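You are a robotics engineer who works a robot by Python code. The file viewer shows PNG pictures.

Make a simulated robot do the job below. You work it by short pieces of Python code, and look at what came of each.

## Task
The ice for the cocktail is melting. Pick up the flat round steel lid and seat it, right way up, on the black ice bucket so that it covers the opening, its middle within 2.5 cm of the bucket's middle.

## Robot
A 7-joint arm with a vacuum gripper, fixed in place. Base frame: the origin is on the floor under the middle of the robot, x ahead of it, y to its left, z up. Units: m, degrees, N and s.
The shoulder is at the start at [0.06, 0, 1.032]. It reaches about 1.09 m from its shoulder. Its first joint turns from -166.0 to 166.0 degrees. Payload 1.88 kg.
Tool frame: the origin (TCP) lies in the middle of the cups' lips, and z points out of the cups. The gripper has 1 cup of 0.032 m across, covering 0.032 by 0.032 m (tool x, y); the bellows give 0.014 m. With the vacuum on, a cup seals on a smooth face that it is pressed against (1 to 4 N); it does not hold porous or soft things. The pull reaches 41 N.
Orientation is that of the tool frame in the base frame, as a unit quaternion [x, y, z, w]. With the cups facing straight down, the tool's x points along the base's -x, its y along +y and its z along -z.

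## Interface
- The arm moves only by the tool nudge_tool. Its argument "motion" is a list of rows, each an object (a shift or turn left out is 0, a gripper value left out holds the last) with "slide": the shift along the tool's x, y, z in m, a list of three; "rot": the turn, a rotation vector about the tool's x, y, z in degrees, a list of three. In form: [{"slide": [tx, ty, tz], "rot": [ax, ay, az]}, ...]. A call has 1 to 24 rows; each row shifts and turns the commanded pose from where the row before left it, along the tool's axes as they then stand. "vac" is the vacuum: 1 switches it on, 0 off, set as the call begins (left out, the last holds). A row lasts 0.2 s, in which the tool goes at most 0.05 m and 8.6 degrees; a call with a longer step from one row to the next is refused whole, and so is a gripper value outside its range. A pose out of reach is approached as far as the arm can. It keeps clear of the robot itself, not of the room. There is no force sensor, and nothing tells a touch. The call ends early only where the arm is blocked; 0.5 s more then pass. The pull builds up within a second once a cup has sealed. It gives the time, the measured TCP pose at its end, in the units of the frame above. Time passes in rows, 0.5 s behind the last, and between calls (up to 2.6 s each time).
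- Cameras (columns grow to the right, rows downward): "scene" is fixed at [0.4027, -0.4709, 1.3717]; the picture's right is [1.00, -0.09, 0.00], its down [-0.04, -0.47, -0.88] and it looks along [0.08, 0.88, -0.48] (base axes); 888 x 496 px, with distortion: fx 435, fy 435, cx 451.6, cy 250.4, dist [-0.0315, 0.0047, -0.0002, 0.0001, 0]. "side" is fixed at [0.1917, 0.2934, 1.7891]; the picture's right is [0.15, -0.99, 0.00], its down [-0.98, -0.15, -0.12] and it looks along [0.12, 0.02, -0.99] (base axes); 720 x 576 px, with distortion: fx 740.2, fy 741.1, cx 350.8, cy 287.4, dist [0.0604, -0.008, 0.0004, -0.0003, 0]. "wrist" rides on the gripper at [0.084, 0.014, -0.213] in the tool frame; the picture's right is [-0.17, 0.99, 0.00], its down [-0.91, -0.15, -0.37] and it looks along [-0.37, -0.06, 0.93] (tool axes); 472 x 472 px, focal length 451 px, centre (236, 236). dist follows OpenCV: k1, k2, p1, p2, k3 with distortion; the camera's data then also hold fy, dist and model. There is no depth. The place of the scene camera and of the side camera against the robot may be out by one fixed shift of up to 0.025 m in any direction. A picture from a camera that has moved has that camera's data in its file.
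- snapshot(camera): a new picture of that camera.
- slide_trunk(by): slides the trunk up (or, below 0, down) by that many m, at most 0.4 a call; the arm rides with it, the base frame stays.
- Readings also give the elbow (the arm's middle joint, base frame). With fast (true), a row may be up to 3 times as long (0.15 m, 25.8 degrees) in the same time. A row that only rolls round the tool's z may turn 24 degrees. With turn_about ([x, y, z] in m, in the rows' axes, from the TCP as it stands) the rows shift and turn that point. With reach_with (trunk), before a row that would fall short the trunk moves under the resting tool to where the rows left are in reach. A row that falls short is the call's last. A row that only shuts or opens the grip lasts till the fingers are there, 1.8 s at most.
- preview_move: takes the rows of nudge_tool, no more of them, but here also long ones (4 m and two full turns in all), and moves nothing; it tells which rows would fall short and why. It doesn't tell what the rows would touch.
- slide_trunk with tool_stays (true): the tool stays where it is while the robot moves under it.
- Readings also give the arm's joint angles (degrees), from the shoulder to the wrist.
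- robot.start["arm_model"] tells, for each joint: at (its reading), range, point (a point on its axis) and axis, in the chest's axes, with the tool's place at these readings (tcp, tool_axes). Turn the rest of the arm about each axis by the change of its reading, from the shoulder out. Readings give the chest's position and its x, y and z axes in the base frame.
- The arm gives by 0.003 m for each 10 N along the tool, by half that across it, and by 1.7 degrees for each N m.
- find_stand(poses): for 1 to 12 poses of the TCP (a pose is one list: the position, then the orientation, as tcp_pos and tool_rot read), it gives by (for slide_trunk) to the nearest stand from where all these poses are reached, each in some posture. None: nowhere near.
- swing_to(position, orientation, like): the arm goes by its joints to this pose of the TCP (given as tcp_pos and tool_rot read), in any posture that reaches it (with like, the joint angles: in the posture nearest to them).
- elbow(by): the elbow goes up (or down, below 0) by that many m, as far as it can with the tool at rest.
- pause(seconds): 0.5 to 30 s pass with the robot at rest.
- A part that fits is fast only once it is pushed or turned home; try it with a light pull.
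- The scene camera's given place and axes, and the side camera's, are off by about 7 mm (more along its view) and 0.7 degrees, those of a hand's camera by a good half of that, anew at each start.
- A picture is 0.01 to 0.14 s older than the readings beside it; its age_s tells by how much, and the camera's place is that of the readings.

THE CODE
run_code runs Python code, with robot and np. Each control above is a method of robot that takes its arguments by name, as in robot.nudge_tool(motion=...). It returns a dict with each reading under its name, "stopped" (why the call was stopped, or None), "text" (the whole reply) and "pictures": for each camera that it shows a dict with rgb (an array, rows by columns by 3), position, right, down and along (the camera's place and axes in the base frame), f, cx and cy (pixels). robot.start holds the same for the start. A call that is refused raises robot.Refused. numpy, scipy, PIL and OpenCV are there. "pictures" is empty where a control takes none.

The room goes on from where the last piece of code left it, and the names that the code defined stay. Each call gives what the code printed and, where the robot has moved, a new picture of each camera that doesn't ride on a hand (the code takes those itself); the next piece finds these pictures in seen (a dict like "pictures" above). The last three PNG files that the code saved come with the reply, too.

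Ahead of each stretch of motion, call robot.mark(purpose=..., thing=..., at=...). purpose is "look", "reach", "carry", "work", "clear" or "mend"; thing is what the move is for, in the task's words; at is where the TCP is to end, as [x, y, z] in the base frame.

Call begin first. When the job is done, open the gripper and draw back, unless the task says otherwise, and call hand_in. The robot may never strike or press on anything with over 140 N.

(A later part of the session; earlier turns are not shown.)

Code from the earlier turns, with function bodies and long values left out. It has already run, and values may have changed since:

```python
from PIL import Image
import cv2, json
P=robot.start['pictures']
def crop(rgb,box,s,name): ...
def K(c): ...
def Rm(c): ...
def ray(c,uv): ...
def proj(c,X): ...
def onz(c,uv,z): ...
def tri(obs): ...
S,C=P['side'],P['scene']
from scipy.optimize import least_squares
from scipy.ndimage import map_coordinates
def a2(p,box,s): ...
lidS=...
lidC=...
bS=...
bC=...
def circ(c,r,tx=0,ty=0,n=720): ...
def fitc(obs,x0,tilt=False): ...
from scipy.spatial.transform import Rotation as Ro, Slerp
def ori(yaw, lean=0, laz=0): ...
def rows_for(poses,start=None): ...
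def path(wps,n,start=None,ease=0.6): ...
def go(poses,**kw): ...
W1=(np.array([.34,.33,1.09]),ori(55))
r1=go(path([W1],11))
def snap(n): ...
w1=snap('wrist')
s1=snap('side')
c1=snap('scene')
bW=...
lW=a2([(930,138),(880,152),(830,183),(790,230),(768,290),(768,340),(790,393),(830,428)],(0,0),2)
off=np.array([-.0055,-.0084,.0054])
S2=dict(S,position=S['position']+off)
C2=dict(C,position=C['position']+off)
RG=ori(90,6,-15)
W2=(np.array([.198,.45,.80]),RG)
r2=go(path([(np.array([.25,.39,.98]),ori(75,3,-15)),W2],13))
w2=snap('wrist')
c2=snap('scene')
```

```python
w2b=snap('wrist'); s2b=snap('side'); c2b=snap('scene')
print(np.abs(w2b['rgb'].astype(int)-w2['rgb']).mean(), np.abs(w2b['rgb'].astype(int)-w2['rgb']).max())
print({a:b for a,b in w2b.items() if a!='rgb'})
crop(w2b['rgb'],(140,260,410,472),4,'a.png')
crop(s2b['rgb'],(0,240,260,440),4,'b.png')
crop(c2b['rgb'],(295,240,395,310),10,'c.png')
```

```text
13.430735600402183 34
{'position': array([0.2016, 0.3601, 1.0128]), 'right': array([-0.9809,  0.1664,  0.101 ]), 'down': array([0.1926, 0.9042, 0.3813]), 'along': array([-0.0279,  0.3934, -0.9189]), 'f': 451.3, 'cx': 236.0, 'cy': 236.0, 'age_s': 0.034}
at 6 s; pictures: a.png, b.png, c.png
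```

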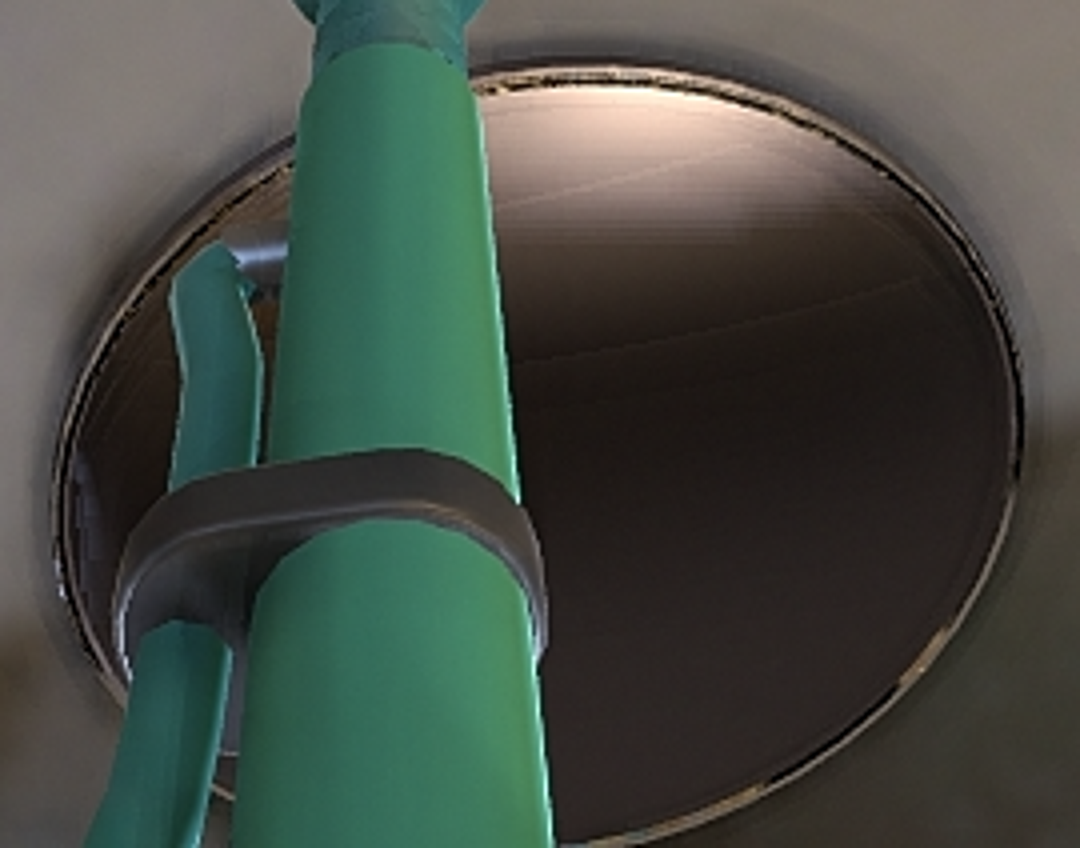

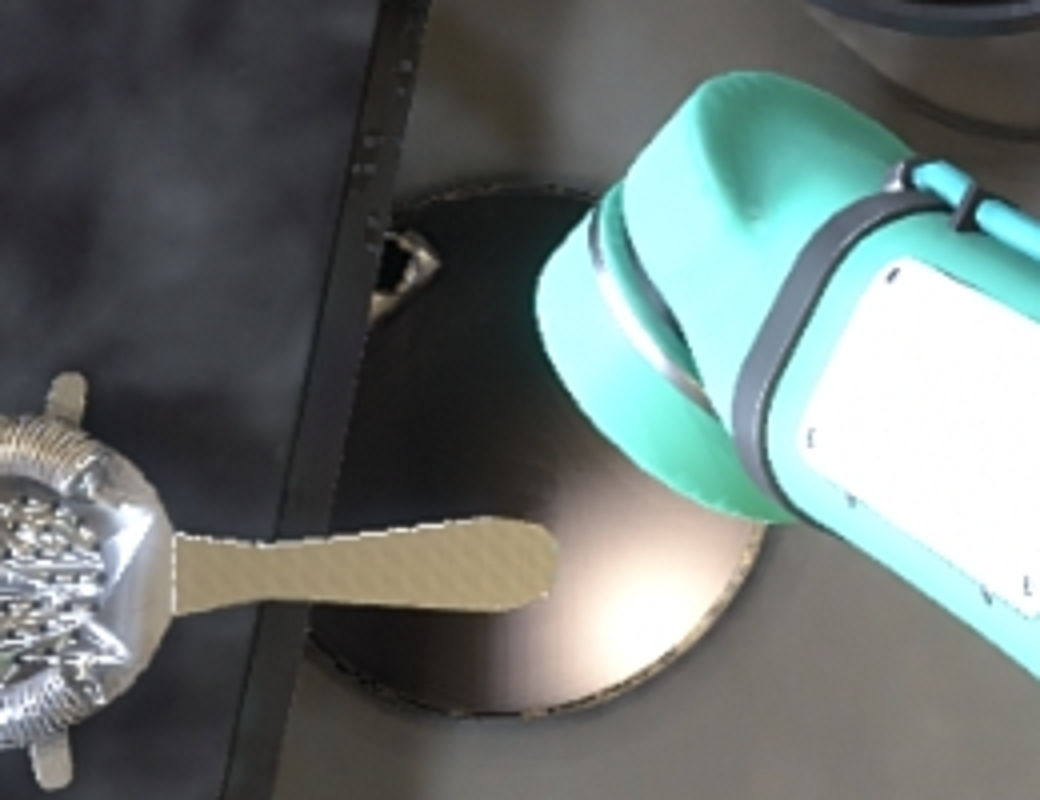

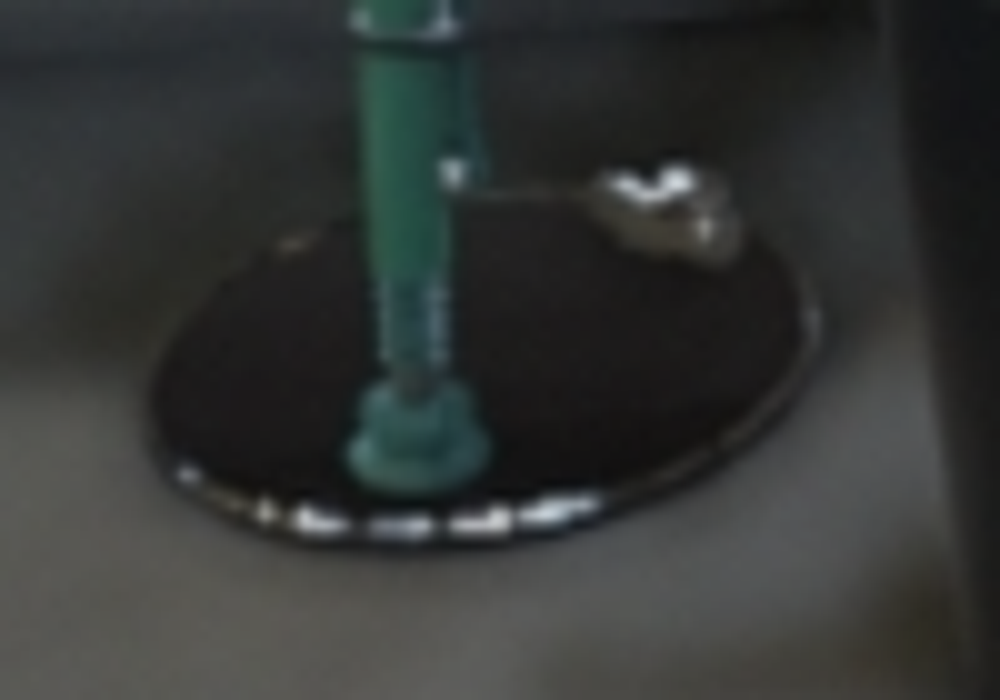

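```python
w0=P['wrist']; r0=robot.start
lid2W=a2([(480,72),(600,61),(720,75),(830,118),(920,185),(990,275),(1025,390),(1020,490),(985,590),(930,672),(850,748),(750,808),(630,846),(225,800),(110,690),(65,610),(52,520),(62,430),(105,325),(180,228),(280,145)],(140,260),4)
lid2S=a2([(420,200),(480,184),(540,182),(590,193),(762,535),(735,595),(690,650),(620,695),(540,716),(460,716),(380,692),(320,650)],(0,240),4)
lid2C=a2([(143,410),(165,345),(220,280),(300,232),(520,190),(790,270),(826,330),(795,400),(720,465),(620,515),(500,545),(400,550),(290,535),(190,490)],(295,240),10)
def adj(c,dp,dr):
    Q=Ro.from_rotvec(dr); return dict(c,position=np.array(c['position'])+dp,right=Q.apply(c['right']),down=Q.apply(c['down']),along=Q.apply(c['along']))
def adjw(c,dp,dr):
    M=Rm(c).T; return adj(c,M@dp,M@dr)
def cres(c,uv,ctr,rad,n=np.array([0,0,1.])):
    d=ray(c,uv);o=np.array(c['position'])
    s=((ctr-o)@n)/(d@n); Q=o+d*s[:,None]; e=Q-ctr; e/=np.linalg.norm(e,axis=1,keepdims=True)
    Q2=ctr+e*rad; t=np.cross(n,e)
    a=proj(c,Q2); b=proj(c,Q2+t*1e-3)-a; b/=np.linalg.norm(b,axis=1,keepdims=True)
    dd=np.array(uv)-a
    return dd[:,0]*b[:,1]-dd[:,1]*b[:,0]
h=lambda p:np.array(p)/2-.5
fl=[((406,295),(508,129),(351,136)),((491,307),(368,156),None),((579,320),(231,179),None),((418,212),(528,273),(251,247)),((502,224),(395,295),(130,135)),((587,236),(266,316),None),((430,131),(546,400),(159,350)),((512,143),None,(39,247)),((441,51),(564,514),(73,444))]
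tc=np.linspace(np.pi*.95,np.pi*2.05,1)
cupW=a2([(300,150),(310,100),(350,52),(430,27),(505,50),(548,100),(561,150),(550,205),(308,200)],(130,200),4)
def cams(p):
    return adj(S,p[0:3]+p[3:6],p[6:9]),adj(C,p[0:3]+p[9:12],p[12:15]),(lambda w:adjw(w,p[15:18],p[18:21]))
def F(p,verbose=False):
    s,c,W=cams(p); o={}
    o['prior']=np.r_[p[0:3]/.012,p[3:6]/.005,p[6:9]/.009,p[9:12]/.005,p[12:15]/.009,p[15:18]/.003,p[18:21]/.005]
    z,rl=p[21],p[22]; L1=np.r_[p[23:25],z];L2=np.r_[p[25:27],z];Bc=p[27:30];rb=p[30];sp=p[31:34];st=p[34:37]
    o['tcp']=np.r_[proj(s,r0['tcp_pos'])[0]-(600.5,77.8),proj(s,r1['tcp_pos'])[0]-(329.5,216.3),proj(c,r0['tcp_pos'])[0]-(459.2,154.5),proj(c,r1['tcp_pos'])[0]-(383.7,185.3),proj(c,r2['tcp_pos'])[0]-(336.5,285.1)]/.7
    o['cup']=cres(W(w0),cupW,np.array(r0['tcp_pos']),p[37])/1.0
    o['L1']=np.r_[cres(s,lidS,L1,rl),cres(c,lidC,L1,rl),cres(W(w1),lW,L1,rl)]
    o['L2']=np.r_[cres(s,lid2S,L2,rl),cres(c,lid2C,L2,rl),cres(W(w2),lid2W,L2,rl)]
    o['B']=np.r_[cres(s,bS,Bc,rb),cres(c,bC,Bc,rb),cres(W(w1),bW,Bc,rb)]
    o['sp']=np.r_[proj(s,sp)[0]-(280,460),proj(c,sp)[0]-(281.5,330),proj(W(w2),sp)[0]-h((845,43))]/1.5
    o['st']=np.r_[proj(s,st)[0]-(139,381),proj(c,st)[0]-(312.3,207)]/1.0
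    e=[]
    for a,b,d in fl:
        X=onz(s,[a],p[38])
        if b: e+=list(proj(W(w0),X)[0]-h(b))
        if d: e+=list(proj(W(w1),X)[0]-h(d))
    o['fl']=np.r_[np.array(e)/.8,p[38]/.004]
    if verbose:
        for k,v in o.items(): print(k,np.sqrt((v**2).mean()).round(2))
    return np.concatenate(list(o.values()))
p0=np.r_[np.zeros(21),.718,.096,.156,.55,.19,.6,.423,.45,.95,.107,.07,.37,.72,.152,.514,.972,.016,0]
sol=least_squares(F,p0,x_scale=.01); p=sol.x; F(p,True)
sd=np.sqrt(np.diag(np.linalg.inv(sol.jac.T@sol.jac)))
np.set_printoptions(suppress=True,precision=4,linewidth=150)
print(p[:21]); print('z,r',p[21:23],'L1',p[23:25],'L2',p[25:27],'B',p[27:31],'spoon',p[31:34],'str',p[34:37],p[37:]); print(sd[21:])
Sa,Ca,Wa=cams(p)
for z in (.96,.97,.98):
    print(z,'bar top edge side',onz(Sa,[(141,0),(90,280),(73,360),(62,430),(30,576)],z)[:,1],'scene',onz(Ca,[(270,200),(400,193),(500,188.5)],z)[:,1])
print('strainer',onz(Sa,[(139,381),(122,369),(122,393),(44,374),(44,393),(65,376)],p[36]))
```

```text
prior 0.7
tcp 0.72
cup 0.43
L1 0.58
L2 0.79
B 0.84
sp 0.57
st 0.29
fl 0.63
[-0.0072 -0.0003  0.0025 -0.0021 -0.0027  0.005  -0.0042 -0.0061 -0.007   0.0008  0.0027 -0.0046  0.0068  0.0152 -0.0066 -0.0013 -0.0018  0.0027
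 -0.0001 -0.0006  0.0034]
z,r [0.7366 0.0952] L1 [0.16  0.545] L2 [0.1846 0.606 ] B [0.4238 0.4486 0.9541 0.1069] spoon [0.0679 0.3679 0.7382] str [0.1547 0.5141 0.9825] [0.0166 0.0013]
[0.0017 0.0004 0.0008 0.001  0.0006 0.0012 0.0007 0.0008 0.0015 0.0004 0.0017 0.0009 0.0037 0.0012 0.0017 0.0031 0.0002 0.0038]
0.96 bar top edge side [0.5957 0.5948 0.5963 0.5931 0.5953] scene [0.6377 0.6398 0.6363]
0.97 bar top edge side [0.5921 0.5911 0.5926 0.5895 0.5917] scene [0.6107 0.6128 0.6094]
0.98 bar top edge side [0.5884 0.5875 0.589  0.5859 0.5881] scene [0.5837 0.5857 0.5824]
strainer [[0.1544 0.514  0.9825]
 [0.1646 0.5344 0.9825]
 [0.1393 0.5296 0.9825]
 [0.148  0.6156 0.9825]
 [0.1281 0.6115 0.9825]
 [0.1489 0.5931 0.9825]]
at 6 s; pictures: none, as the robot has not moved
```

```python
AM=robot.start['arm_model']
def fk(q,chest=np.array([.0004,.002,1.0317])):
    Rr=Ro.identity();T=np.zeros(3);pts=[];axs=[]
    for i in range(7):
        a=Rr.apply(AM['axis'][i]);pt=Rr.apply(AM['point'][i])+T
        pts.append(pt+chest);axs.append(a)
        Q=Ro.from_rotvec(a*np.radians(q[i]-AM['at'][i]));Rr=Q*Rr;T=Q.apply(T-pt)+pt
    return Rr.apply(AM['tcp'])+T+chest,Rr*Ro.from_matrix(np.array(AM['tool_axes']).T),np.array(pts),np.array(axs)
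def cyl(c,a,r,t0,t1,n=48,m=6):
    u=np.cross(a,[.3,.5,.8]);u/=np.linalg.norm(u);v=np.cross(a,u);t=np.linspace(0,2*np.pi,n,endpoint=False)
    return np.concatenate([c+a*s+r*(np.cos(t)[:,None]*u+np.sin(t)[:,None]*v) for s in np.linspace(t0,t1,m)])
def model(tcp,R,a6):
    z=R.apply([0,0,1.]); wc=tcp-z*.306
    box=np.array([[x,y,-hh] for x in(-.02,-.043) for y in np.linspace(-.018,.018,4) for hh in np.linspace(.16,.2,4)])
    return {'flange':cyl(tcp,-z,.035,.2,.237),'neck':cyl(tcp,-z,.033,.237,.3,m=12),'h6':cyl(wc,a6,.043,0,.034),'box':tcp+R.apply(box)}
def overlay(pic,c,pts,box,s,name):
    im=np.array(Image.fromarray(pic['rgb']).crop(box).resize(((box[2]-box[0])*s,(box[3]-box[1])*s),Image.BICUBIC))
    for u in (proj(c,pts)+.5-box[:2])*s: cv2.circle(im,(int(u[0]),int(u[1])),1,(255,0,0),-1)
    Image.fromarray(im).save(name)
def mod_r(r):
    t,Rr,pts,axs=fk(r['joint angles']); print('fk err',t-r['tcp_pos'],axs[5])
    return np.concatenate(list(model(np.array(r['tcp_pos']),Ro.from_quat(r['tool_rot']),axs[5]).values()))
overlay(c2,Ca,mod_r(r2),np.array((280,130,380,240)),8,'a.png')
overlay(s1,Sa,mod_r(r1),np.array((200,0,420,250)),4,'b.png')
overlay(c1,Ca,mod_r(r1),np.array((310,0,420,120)),8,'c.png')
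```

```text
fk err [-0.      0.0007  0.0013] [-0.7087  0.5686 -0.4175]
fk err [0.001  0.0017 0.0016] [-0.3096  0.8093 -0.4991]
fk err [0.001  0.0017 0.0016] [-0.3096  0.8093 -0.4991]
at 6 s; pictures: a.png, b.png, c.png
```

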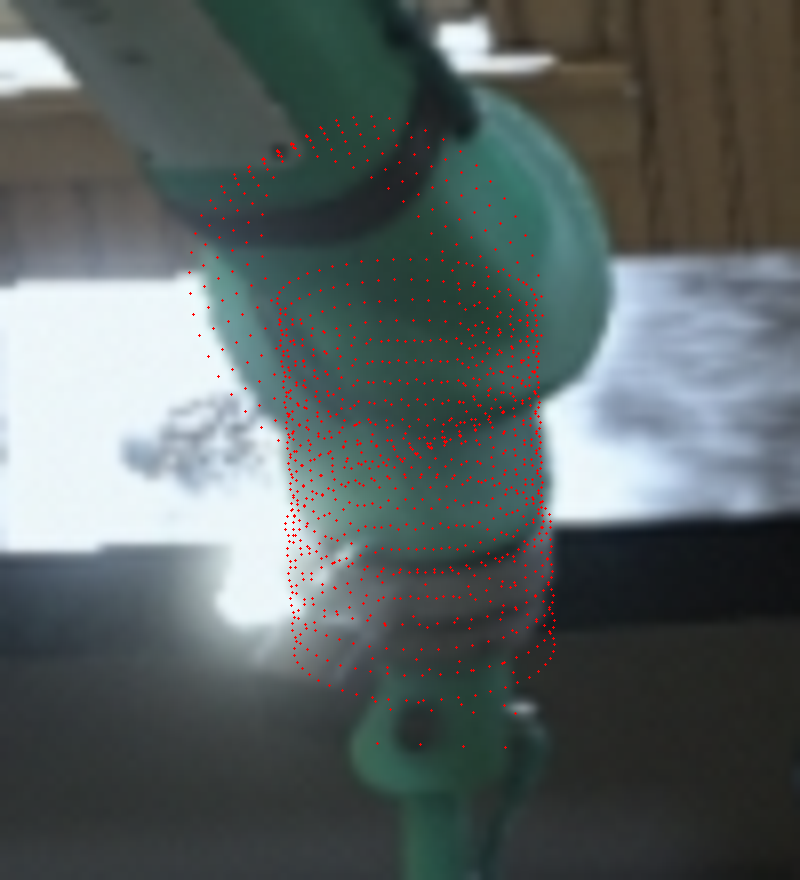

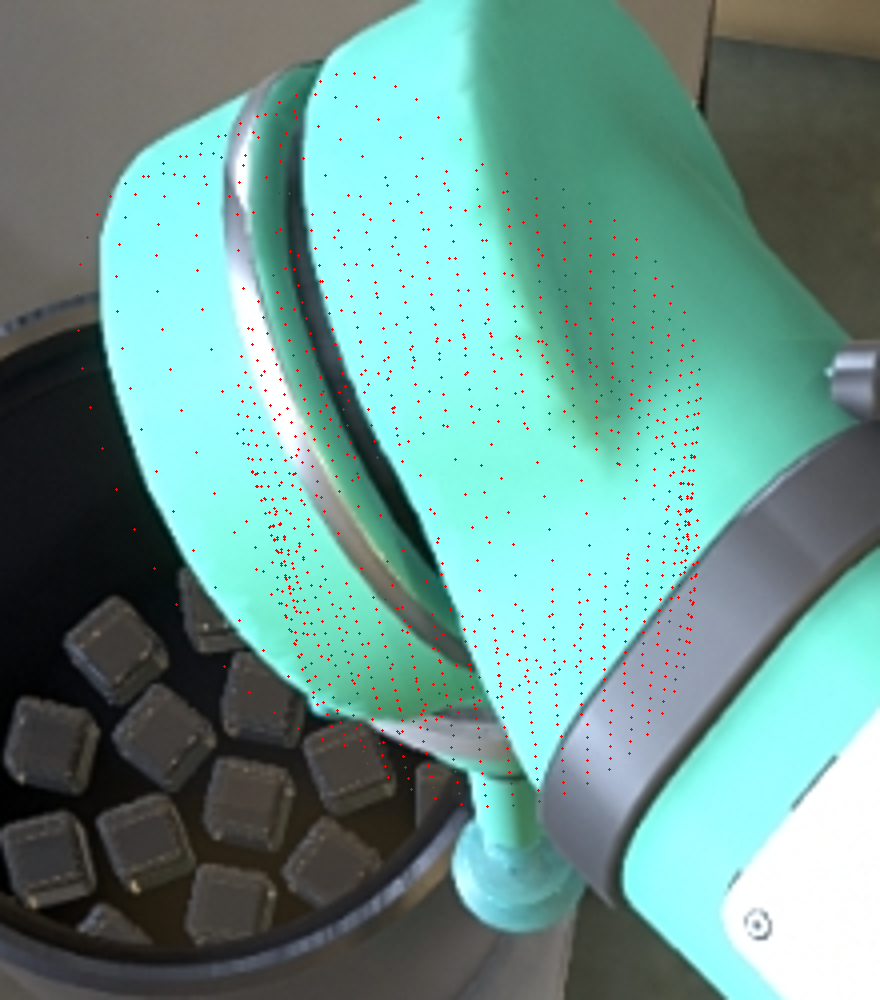

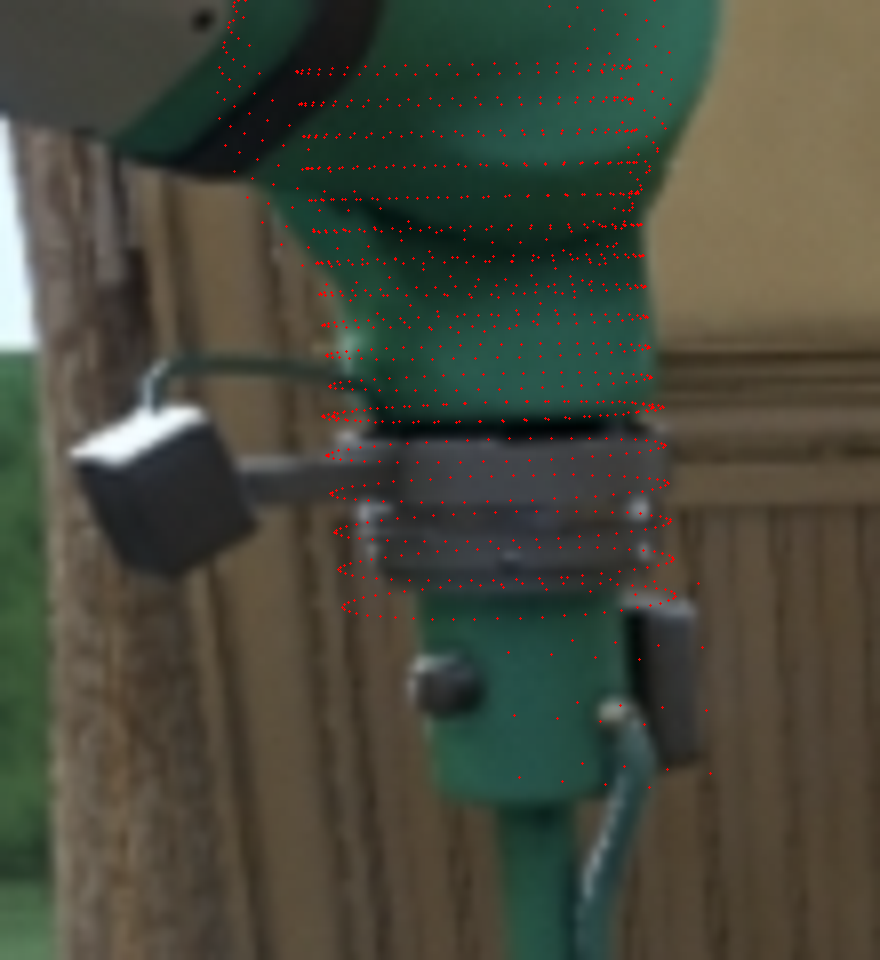

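```python
def ik(pos,R,q0):
    def f(q):
        t,Rr,_,_=fk(q); return np.r_[(t-pos)*1000,np.degrees((Rr*R.inv()).as_rotvec())*5,(q-q0)*.01]
    return least_squares(f,np.array(q0,float)).x
# obstacles
hs=np.linspace(0,1,30)[:,None]
hc=np.array([.152,.527,.9825])*(1-hs)+np.array([.138,.6135,.9825])*hs
def clear(pos,R):
    q=ik(pos,R,r2['joint angles']); a6=fk(q)[3][5]; m=model(pos,R,a6); allp=np.concatenate(list(m.values()))
    d=allp[:,None]-hc[None]; ds=np.hypot(np.maximum(np.linalg.norm(d[...,:2],axis=2)-.013,0),np.maximum(abs(d[...,2])-.005,0)).min()
    db=np.hypot(np.maximum(.586-allp[:,1],0),np.maximum(np.maximum(allp[:,2]-.982,.94-allp[:,2]),0)).min()
    return round(ds,4),round(db,4)
L2=np.array([.1846,.606])
for lean,laz,x,y in [(8,-65,.2,.565),(8,-65,.203,.565),(8,-60,.2,.562),(8,-65,.205,.567),(9,-65,.2,.569),(10,-65,.198,.573),(7,-65,.203,.561)]:
    R=ori(90,lean,laz)
    print(lean,laz,x,y,'off',np.linalg.norm([x,y]-L2).round(3),[clear(np.array([x,y,z]),R) for z in(.76,.745,.738,.728)])
```

```text
8 -65 0.2 0.565 off 0.044 [(np.float64(0.014), np.float64(0.0018)), (np.float64(0.0145), np.float64(0.0035)), (np.float64(0.0149), np.float64(0.0035)), (np.float64(0.0171), np.float64(0.0083))]
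8 -65 0.203 0.565 off 0.045 [(np.float64(0.0169), np.float64(0.0018)), (np.float64(0.0175), np.float64(0.0035)), (np.float64(0.0178), np.float64(0.0035)), (np.float64(0.0201), np.float64(0.0083))]
8 -60 0.2 0.562 off 0.047 [(np.float64(0.0159), np.float64(0.003)), (np.float64(0.0168), np.float64(0.0053)), (np.float64(0.0172), np.float64(0.0053)), (np.float64(0.0197), np.float64(0.0093))]
8 -65 0.205 0.567 off 0.044 [(np.float64(0.0192), np.float64(0.0)), (np.float64(0.0198), np.float64(0.0015)), (np.float64(0.02), np.float64(0.0015)), (np.float64(0.0223), np.float64(0.0076))]
9 -65 0.2 0.569 off 0.04 [(np.float64(0.0156), np.float64(0.0008)), (np.float64(0.0163), np.float64(0.0027)), (np.float64(0.0167), np.float64(0.0027)), (np.float64(0.019), np.float64(0.0077))]
10 -65 0.198 0.573 off 0.036 [(np.float64(0.0153), np.float64(0.0)), (np.float64(0.016), np.float64(0.0019)), (np.float64(0.0166), np.float64(0.0019)), (np.float64(0.019), np.float64(0.0073))]
7 -65 0.203 0.561 off 0.049 [(np.float64(0.0153), np.float64(0.0027)), (np.float64(0.0157), np.float64(0.0043)), (np.float64(0.016), np.float64(0.0043)), (np.float64(0.0182), np.float64(0.009))]
at 6 s; pictures: none, as the robot has not moved
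```

```python
RG=ori(90,8,-68)
G=np.array([.2005,.560,.731])
ps=path([(np.array([.206,.51,.778]),ori(90,7.5,-55)),(np.array([.202,.552,.760]),RG),(np.array([.2005,.5595,.748]),RG)],8,ease=.5)
ps+= [(np.array([G[0],G[1],z]),RG) for z in (.742,.737,.7335,.731)]
cl=np.array([clear(*x) for x in ps]); print(cl.T)
assert cl.min()>.007
robot.mark(purpose='reach',thing='flat round steel lid',at=list(map(float,G)))
r3=go(ps,vac=1)
w3=snap('wrist'); s3=snap('side'); c3=snap('scene')
Image.fromarray(w3['rgb']).resize((944,944),Image.BICUBIC).save('a.png')
crop(c3['rgb'],(280,130,400,310),6,'b.png')
crop(s3['rgb'],(0,240,260,440),4,'c.png')
```

```text
[[0.0444 0.0417 0.0391 0.032  0.0216 0.0152 0.0131 0.0127 0.0131 0.0136 0.015  0.0155]
 [0.091  0.0817 0.0682 0.0518 0.0322 0.0181 0.012  0.008  0.0091 0.0091 0.0094 0.0102]]
max step 0.0235 1.69
t: 8.9
tcp_pos: [0.2016, 0.5607, 0.7375]
tool_rot: [-0.704, 0.707, 0.056, 0.031]
joint angles: [-73.6, 30.4, 16.2, 93.9, -2.7, 38.8, -32.1]
elbow: [0.1362, 0.2605, 1.3129]
joints allow a turn about the tool's z of: [200.0, -140.0]
trunk travel left (down, up): [-0.475, 0.115]
chest position: [-0.0009, -0.0003, 1.0317]
chest axes: [[1.0, 0.0002, 0.0009], [-0.0002, 1.0, 0.0002], [-0.0009, -0.0002, 1.0]]
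stopped None pos err [0.0011 0.0007 0.0065] rot err [-0.37 -0.95 -0.3 ]
at 9 s; pictures: scene, side, a.png, b.png, c.png
```

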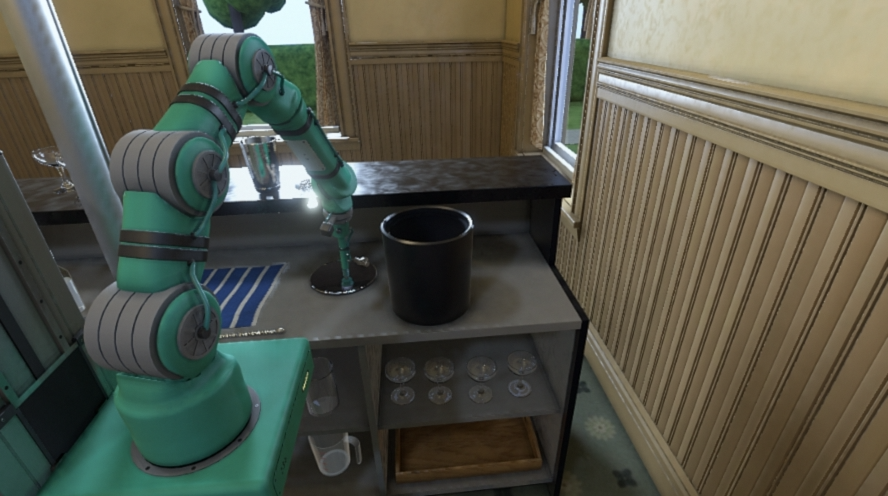

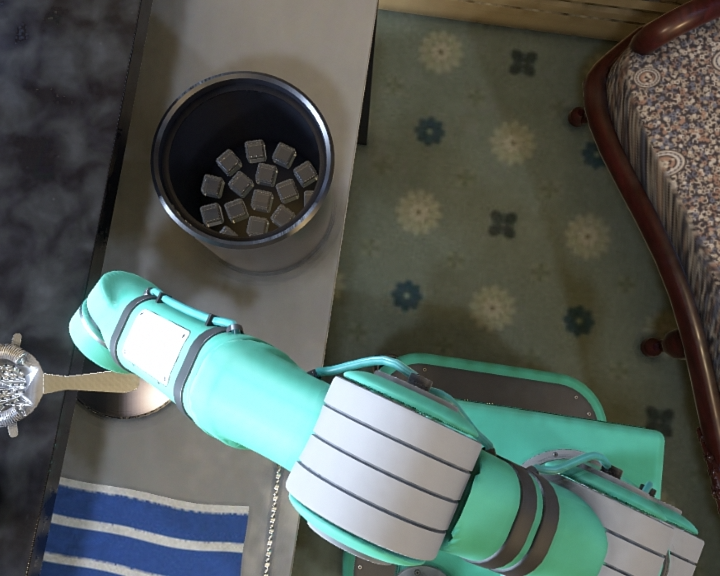

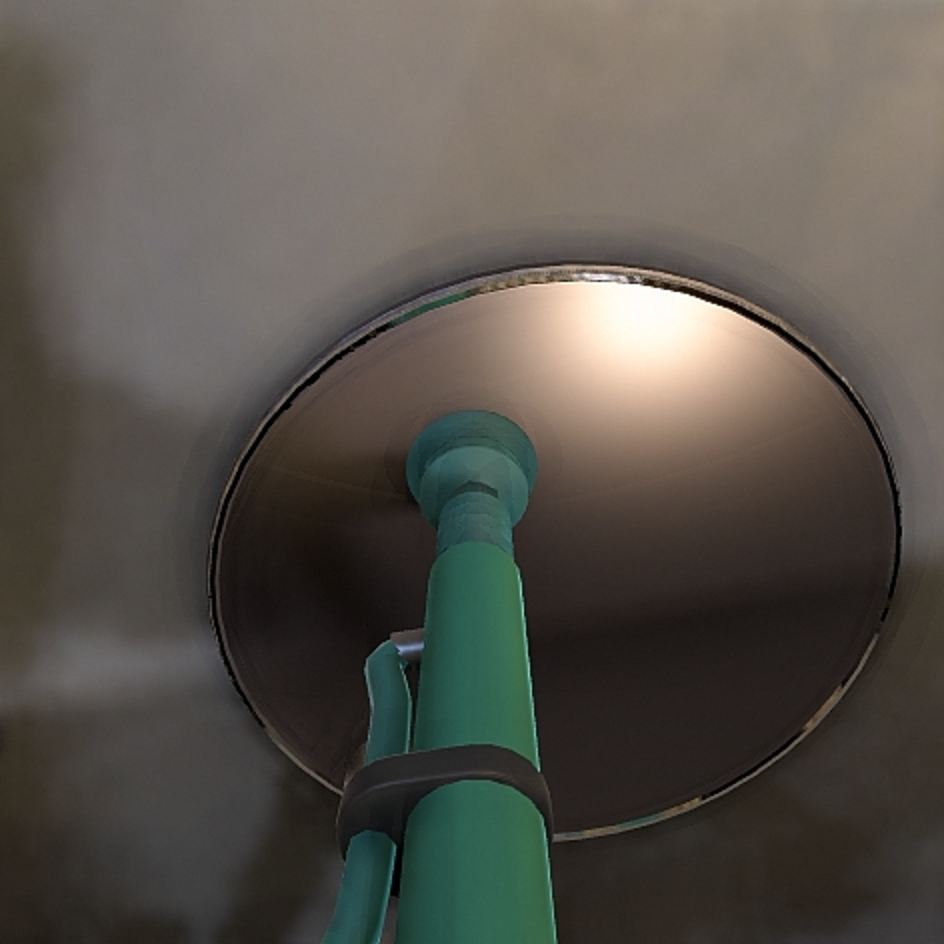

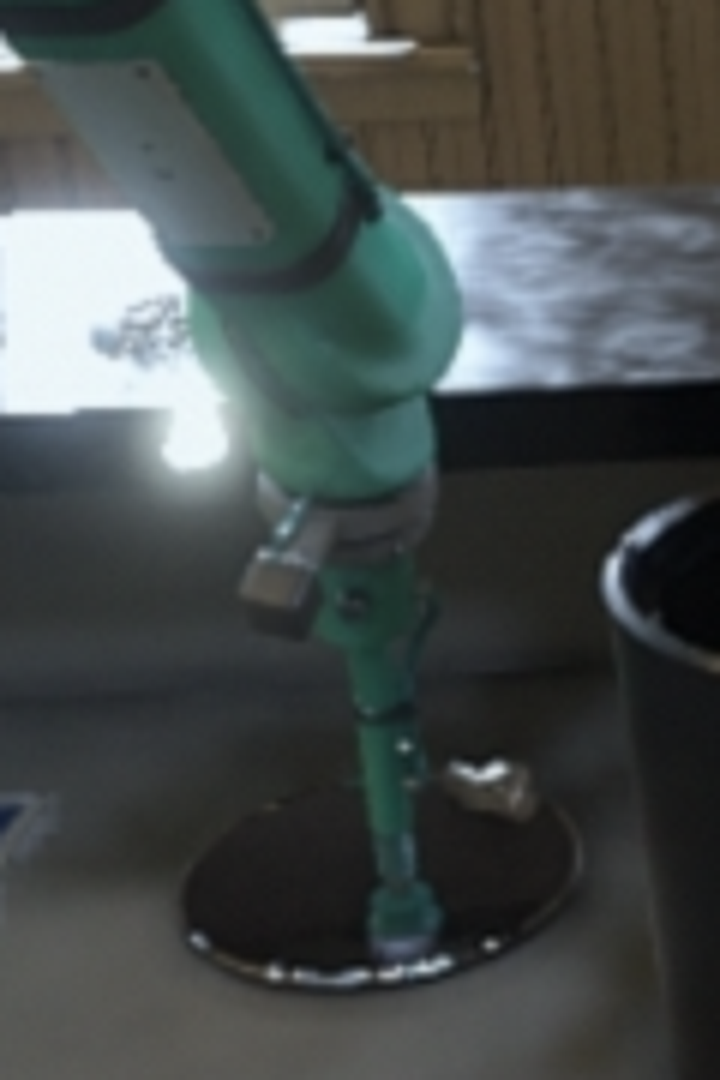

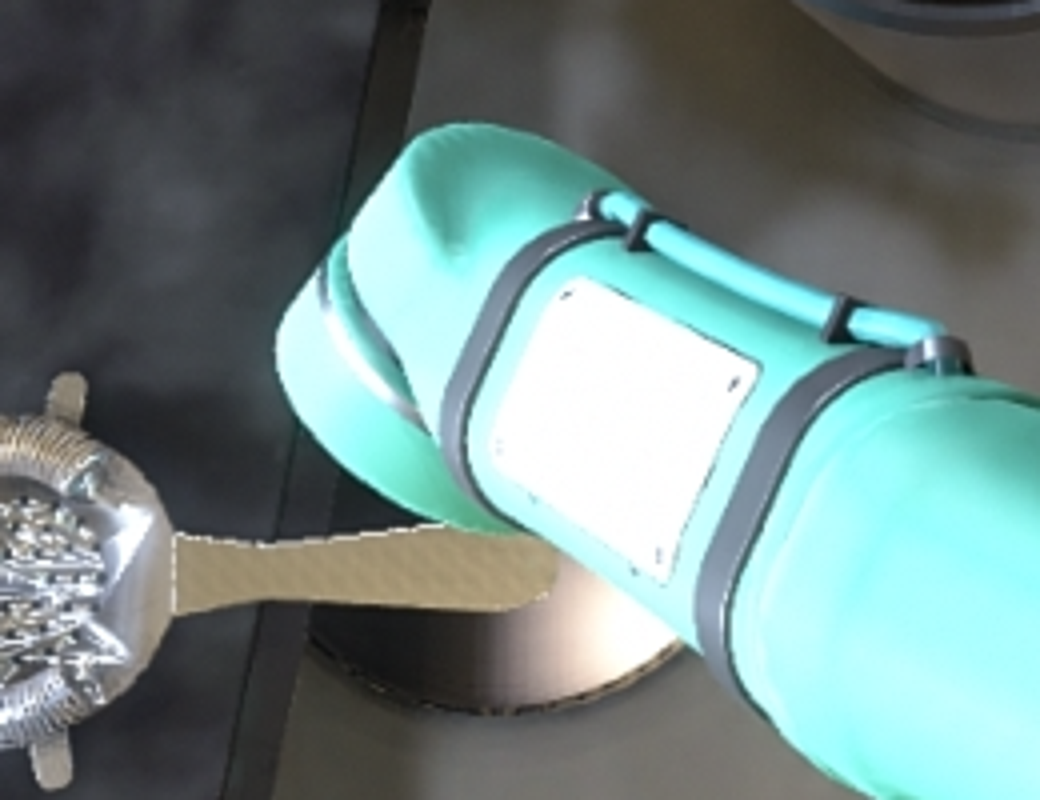

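```python
def edge_pts(pic,c,ctr,rad,n=np.array([0,0,1.]),skip=lambda u:False,N=90,w=5,sign=0):
    g=cv2.GaussianBlur(pic['rgb'].astype(np.float32).mean(2),(0,0),.7)
    u=np.cross(n,[0,1,0]);u/=np.linalg.norm(u);v=np.cross(n,u);out=[]
    for t in np.linspace(0,2*np.pi,N,endpoint=False):
        e=np.cos(t)*u+np.sin(t)*v; a=proj(c,ctr+e*rad)[0]; b=proj(c,ctr+e*(rad+.001))[0]-a; b/=np.linalg.norm(b)
        if skip(a) or a.min()<w+2 or a[0]>g.shape[1]-w-2 or a[1]>g.shape[0]-w-2: continue
        s=np.arange(-w,w+.01,.25); q=a+s[:,None]*b; pr=map_coordinates(g,[q[:,1],q[:,0]],order=1); d=np.gradient(pr)
        k=np.argmax(abs(d) if sign==0 else sign*d); out.append(q[k])
    return np.array(out)
def fitlid(obs,x0,rad,tilt=True):
    def f(x):
        n=np.array([x[3],x[4],1.]) if tilt else np.array([0,0,1.]); n/=np.linalg.norm(n)
        return np.concatenate([cres(c,uv,x[:3],rad,n) for c,uv in obs])
    s=least_squares(f,np.r_[x0,0,0] if tilt else x0,x_scale=.01,loss='soft_l1'); return s.x,np.sqrt((s.fun**2).mean())
lid3W=a2([(580,263),(680,276),(770,313),(845,378),(890,455),(903,530),(890,615),(850,690),(790,752),(710,801),(620,832),(560,842),(330,792),(270,740),(228,675),(209,595),(217,515),(250,440),(310,370),(390,313),(480,276)],(0,0),2)
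print(fitlid([(Wa(w3),lid3W)],[.185,.606,.737],.0952,False))
print(fitlid([(Wa(w3),lid3W)],[.185,.606,.737],.0952,True))
A=np.hstack([np.array(Image.fromarray(w['rgb']).crop((190,190,290,290)).resize((600,600),Image.BICUBIC)) for w in (w2b,w3)]); Image.fromarray(A).save('a.png')
print(proj(Ca,r3['tcp_pos']),proj(Ca,r2['tcp_pos']))
A=np.hstack([np.array(Image.fromarray(w['rgb']).crop(b).resize((480,840),Image.BICUBIC)) for w,b in ((c2b,(317,230,357,300)),(c3,(327,230,367,300)))]); Image.fromarray(np.clip(A*2.0,0,255).astype(np.uint8)).save('b.png')
```

```text
(array([0.1867, 0.6049, 0.7363]), np.float64(0.8481280524483538))
(array([ 0.1866,  0.6051,  0.7356, -0.0046, -0.0126]), np.float64(0.6258277537524001))
[[347.2568 282.9839]] [[336.6664 285.4337]]
at 9 s; pictures: a.png, b.png
```

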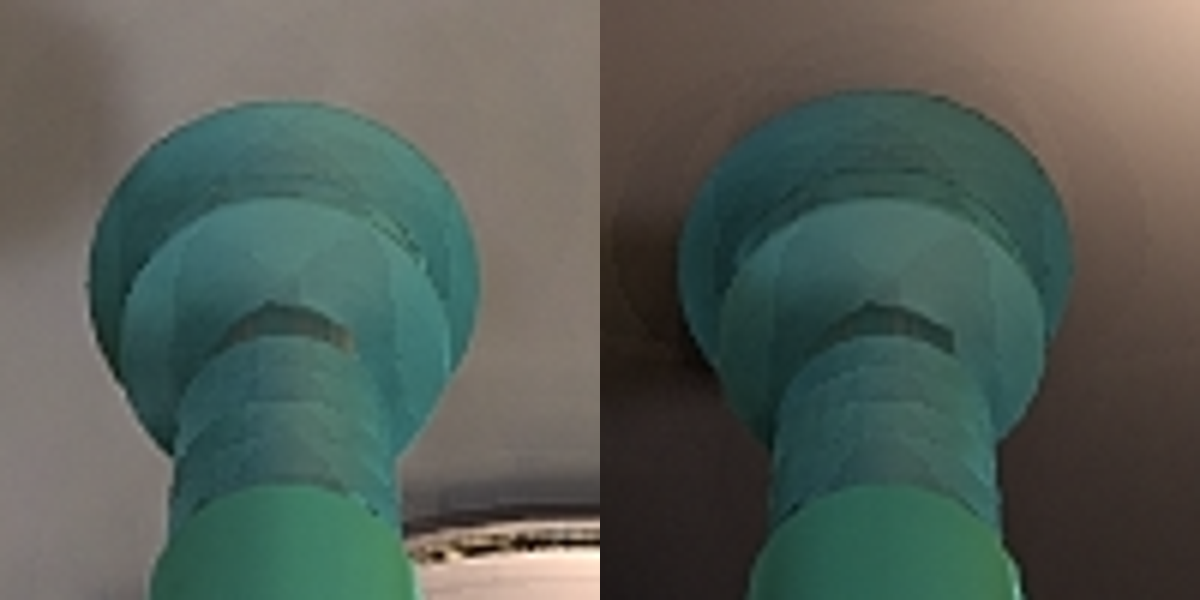

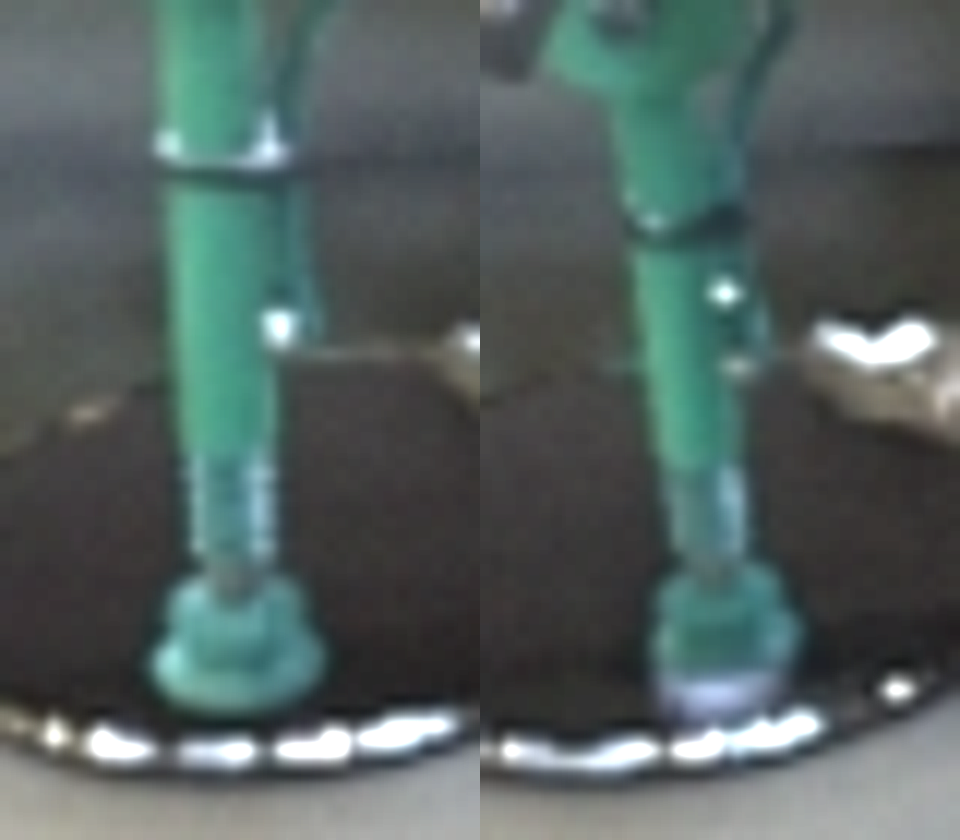

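```python
ps=[(np.array([.2005,.560,z]),RG) for z in (.736,.742)]
ps+=path([(np.array([.202,.553,.756]),RG),(np.array([.205,.52,.768]),RG),(np.array([.205,.45,.78]),RG)],8,start=ps[-1],ease=.4)
cl=np.array([clear(*x) for x in ps]); print(cl.T)
assert cl.min()>.007
robot.mark(purpose='carry',thing='flat round steel lid',at=[.205,.45,.78])
r4=go(ps)
w4=snap('wrist'); s4=snap('side'); c4=snap('scene')
Image.fromarray(w4['rgb']).resize((944,944),Image.BICUBIC).save('a.png')
crop(c4['rgb'],(270,230,400,340),8,'b.png')
```

```text
[[0.014  0.0131 0.0135 0.0147 0.0199 0.0291 0.0368 0.0451 0.0536 0.0611]
 [0.0092 0.0091 0.0112 0.0179 0.0345 0.0539 0.0738 0.0911 0.1041 0.1139]]
max step 0.0212 0.0
t: 11.9
tcp_pos: [0.2047, 0.45, 0.7806]
tool_rot: [-0.705, 0.706, 0.062, 0.028]
joint angles: [-68.7, 13.4, 19.8, 111.5, 1.6, 34.7, -39.0]
elbow: [0.1281, 0.1744, 1.3742]
joints allow a turn about the tool's z of: [210.0, -130.0]
trunk travel left (down, up): [-0.475, 0.115]
chest position: [-0.0006, -0.0012, 1.0368]
chest axes: [[1.0, 0.0, 0.0005], [0.0, 1.0, -0.0003], [-0.0005, 0.0003, 1.0]]
stopped None pos err [-0.0003  0.      0.0006] rot err [-0.12 -0.23 -0.09]
at 12 s; pictures: scene, side, a.png, b.png
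```

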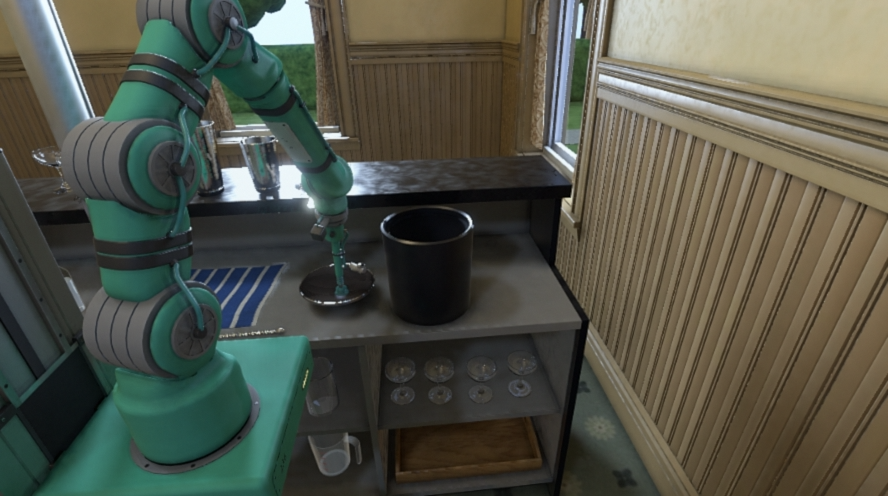

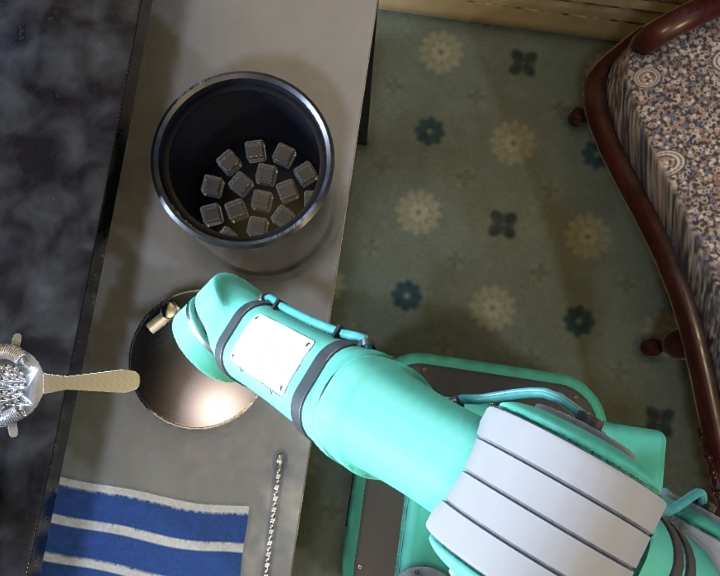

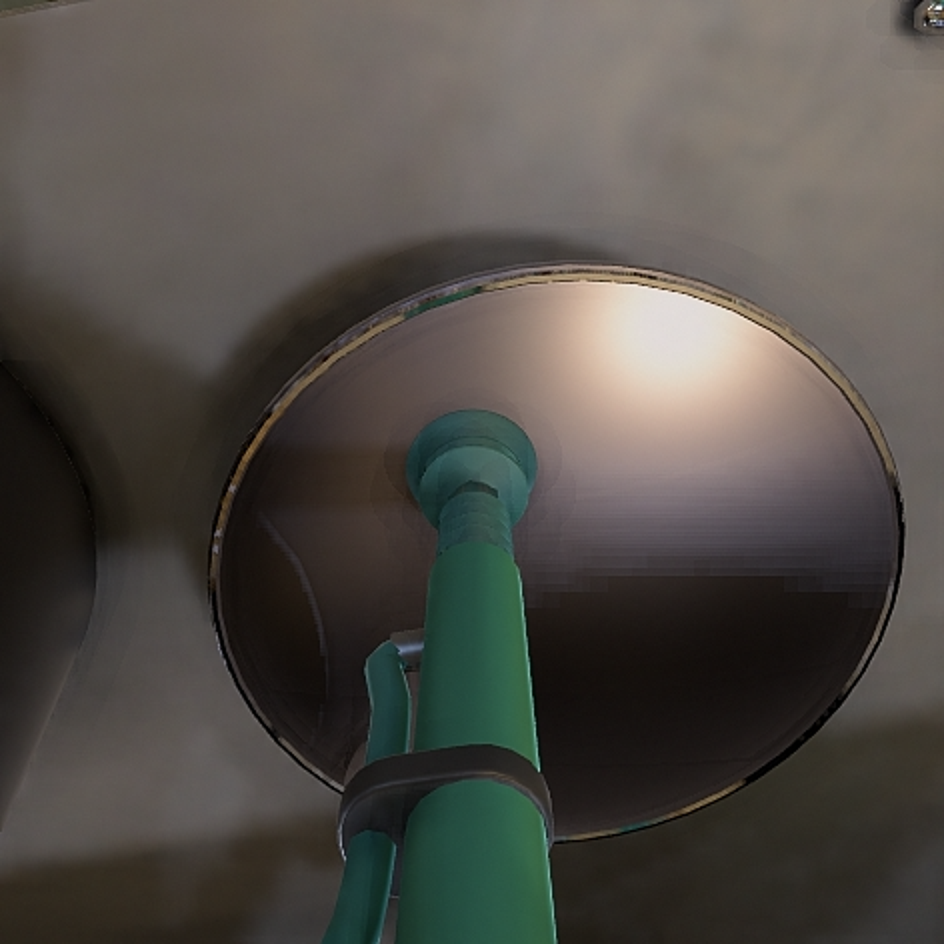

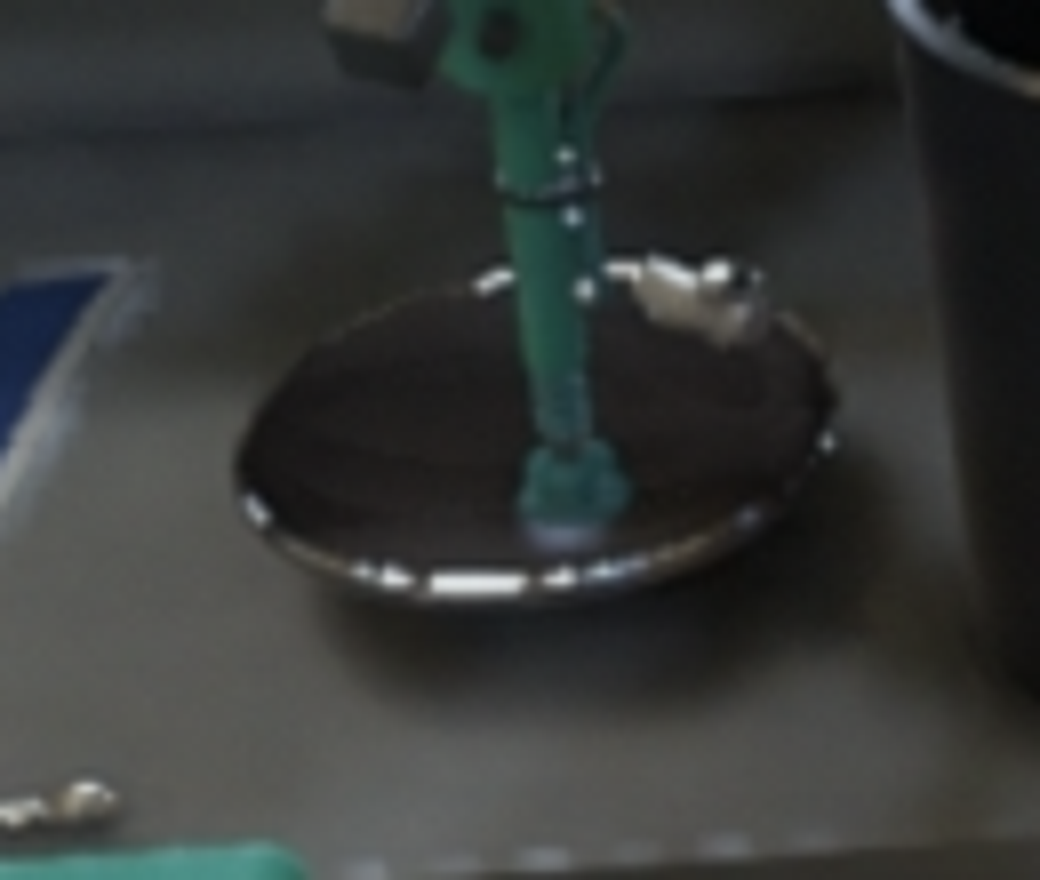

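```python
lid4W=a2([(580,263),(680,276),(770,313),(846,378),(892,455),(906,530),(893,615),(853,690),(792,752),(711,802),(620,833),(560,843),(330,789),(270,738),(229,675),(209,595),(217,515),(250,440),(310,370),(390,313),(480,276)],(0,0),2)
lid4C=a2([(233,470),(262,400),(330,338),(420,292),(500,268),(620,256),(800,325),(840,400),(825,465),(770,525),(680,575),(580,601),(480,607),(370,595),(280,555)],(270,230),8)
crop(s4['rgb'],(115,275,275,440),6,'a.png')
x,e=fitlid([(Wa(w4),lid4W)],[.19,.495,.78],.0952); print(x,e)
x2,e=fitlid([(Wa(w4),lid4W),(Ca,lid4C)],[.19,.495,.78],.0952); print(x2,e)
Bc=p[27:30]
overlay(P['side'],Sa,np.concatenate([circ(Bc,.1069,n=90),circ(Bc+[0,0,.002],.097,n=90),circ(Bc+[0,0,-.015],.088,n=90)]),np.array((140,60,345,260)),5,'b.png')
g=dict(w1,rgb=np.clip(255*(w1['rgb']/255.)**.55,0,255).astype(np.uint8))
overlay(g,Wa(w1),np.concatenate([circ(Bc,.1069,n=90),circ(Bc+[0,0,.002],.097,n=90),circ(Bc+[0,0,-.015],.088,n=90)]),np.array((130,200,400,430)),4,'c.png')
```

```text
[ 0.1894  0.4951  0.78    0.0152 -0.0139] 0.6126859981375253
[ 0.1894  0.4951  0.7797  0.0174 -0.0189] 0.8214573789412444
at 12 s; pictures: a.png, b.png, c.png
```

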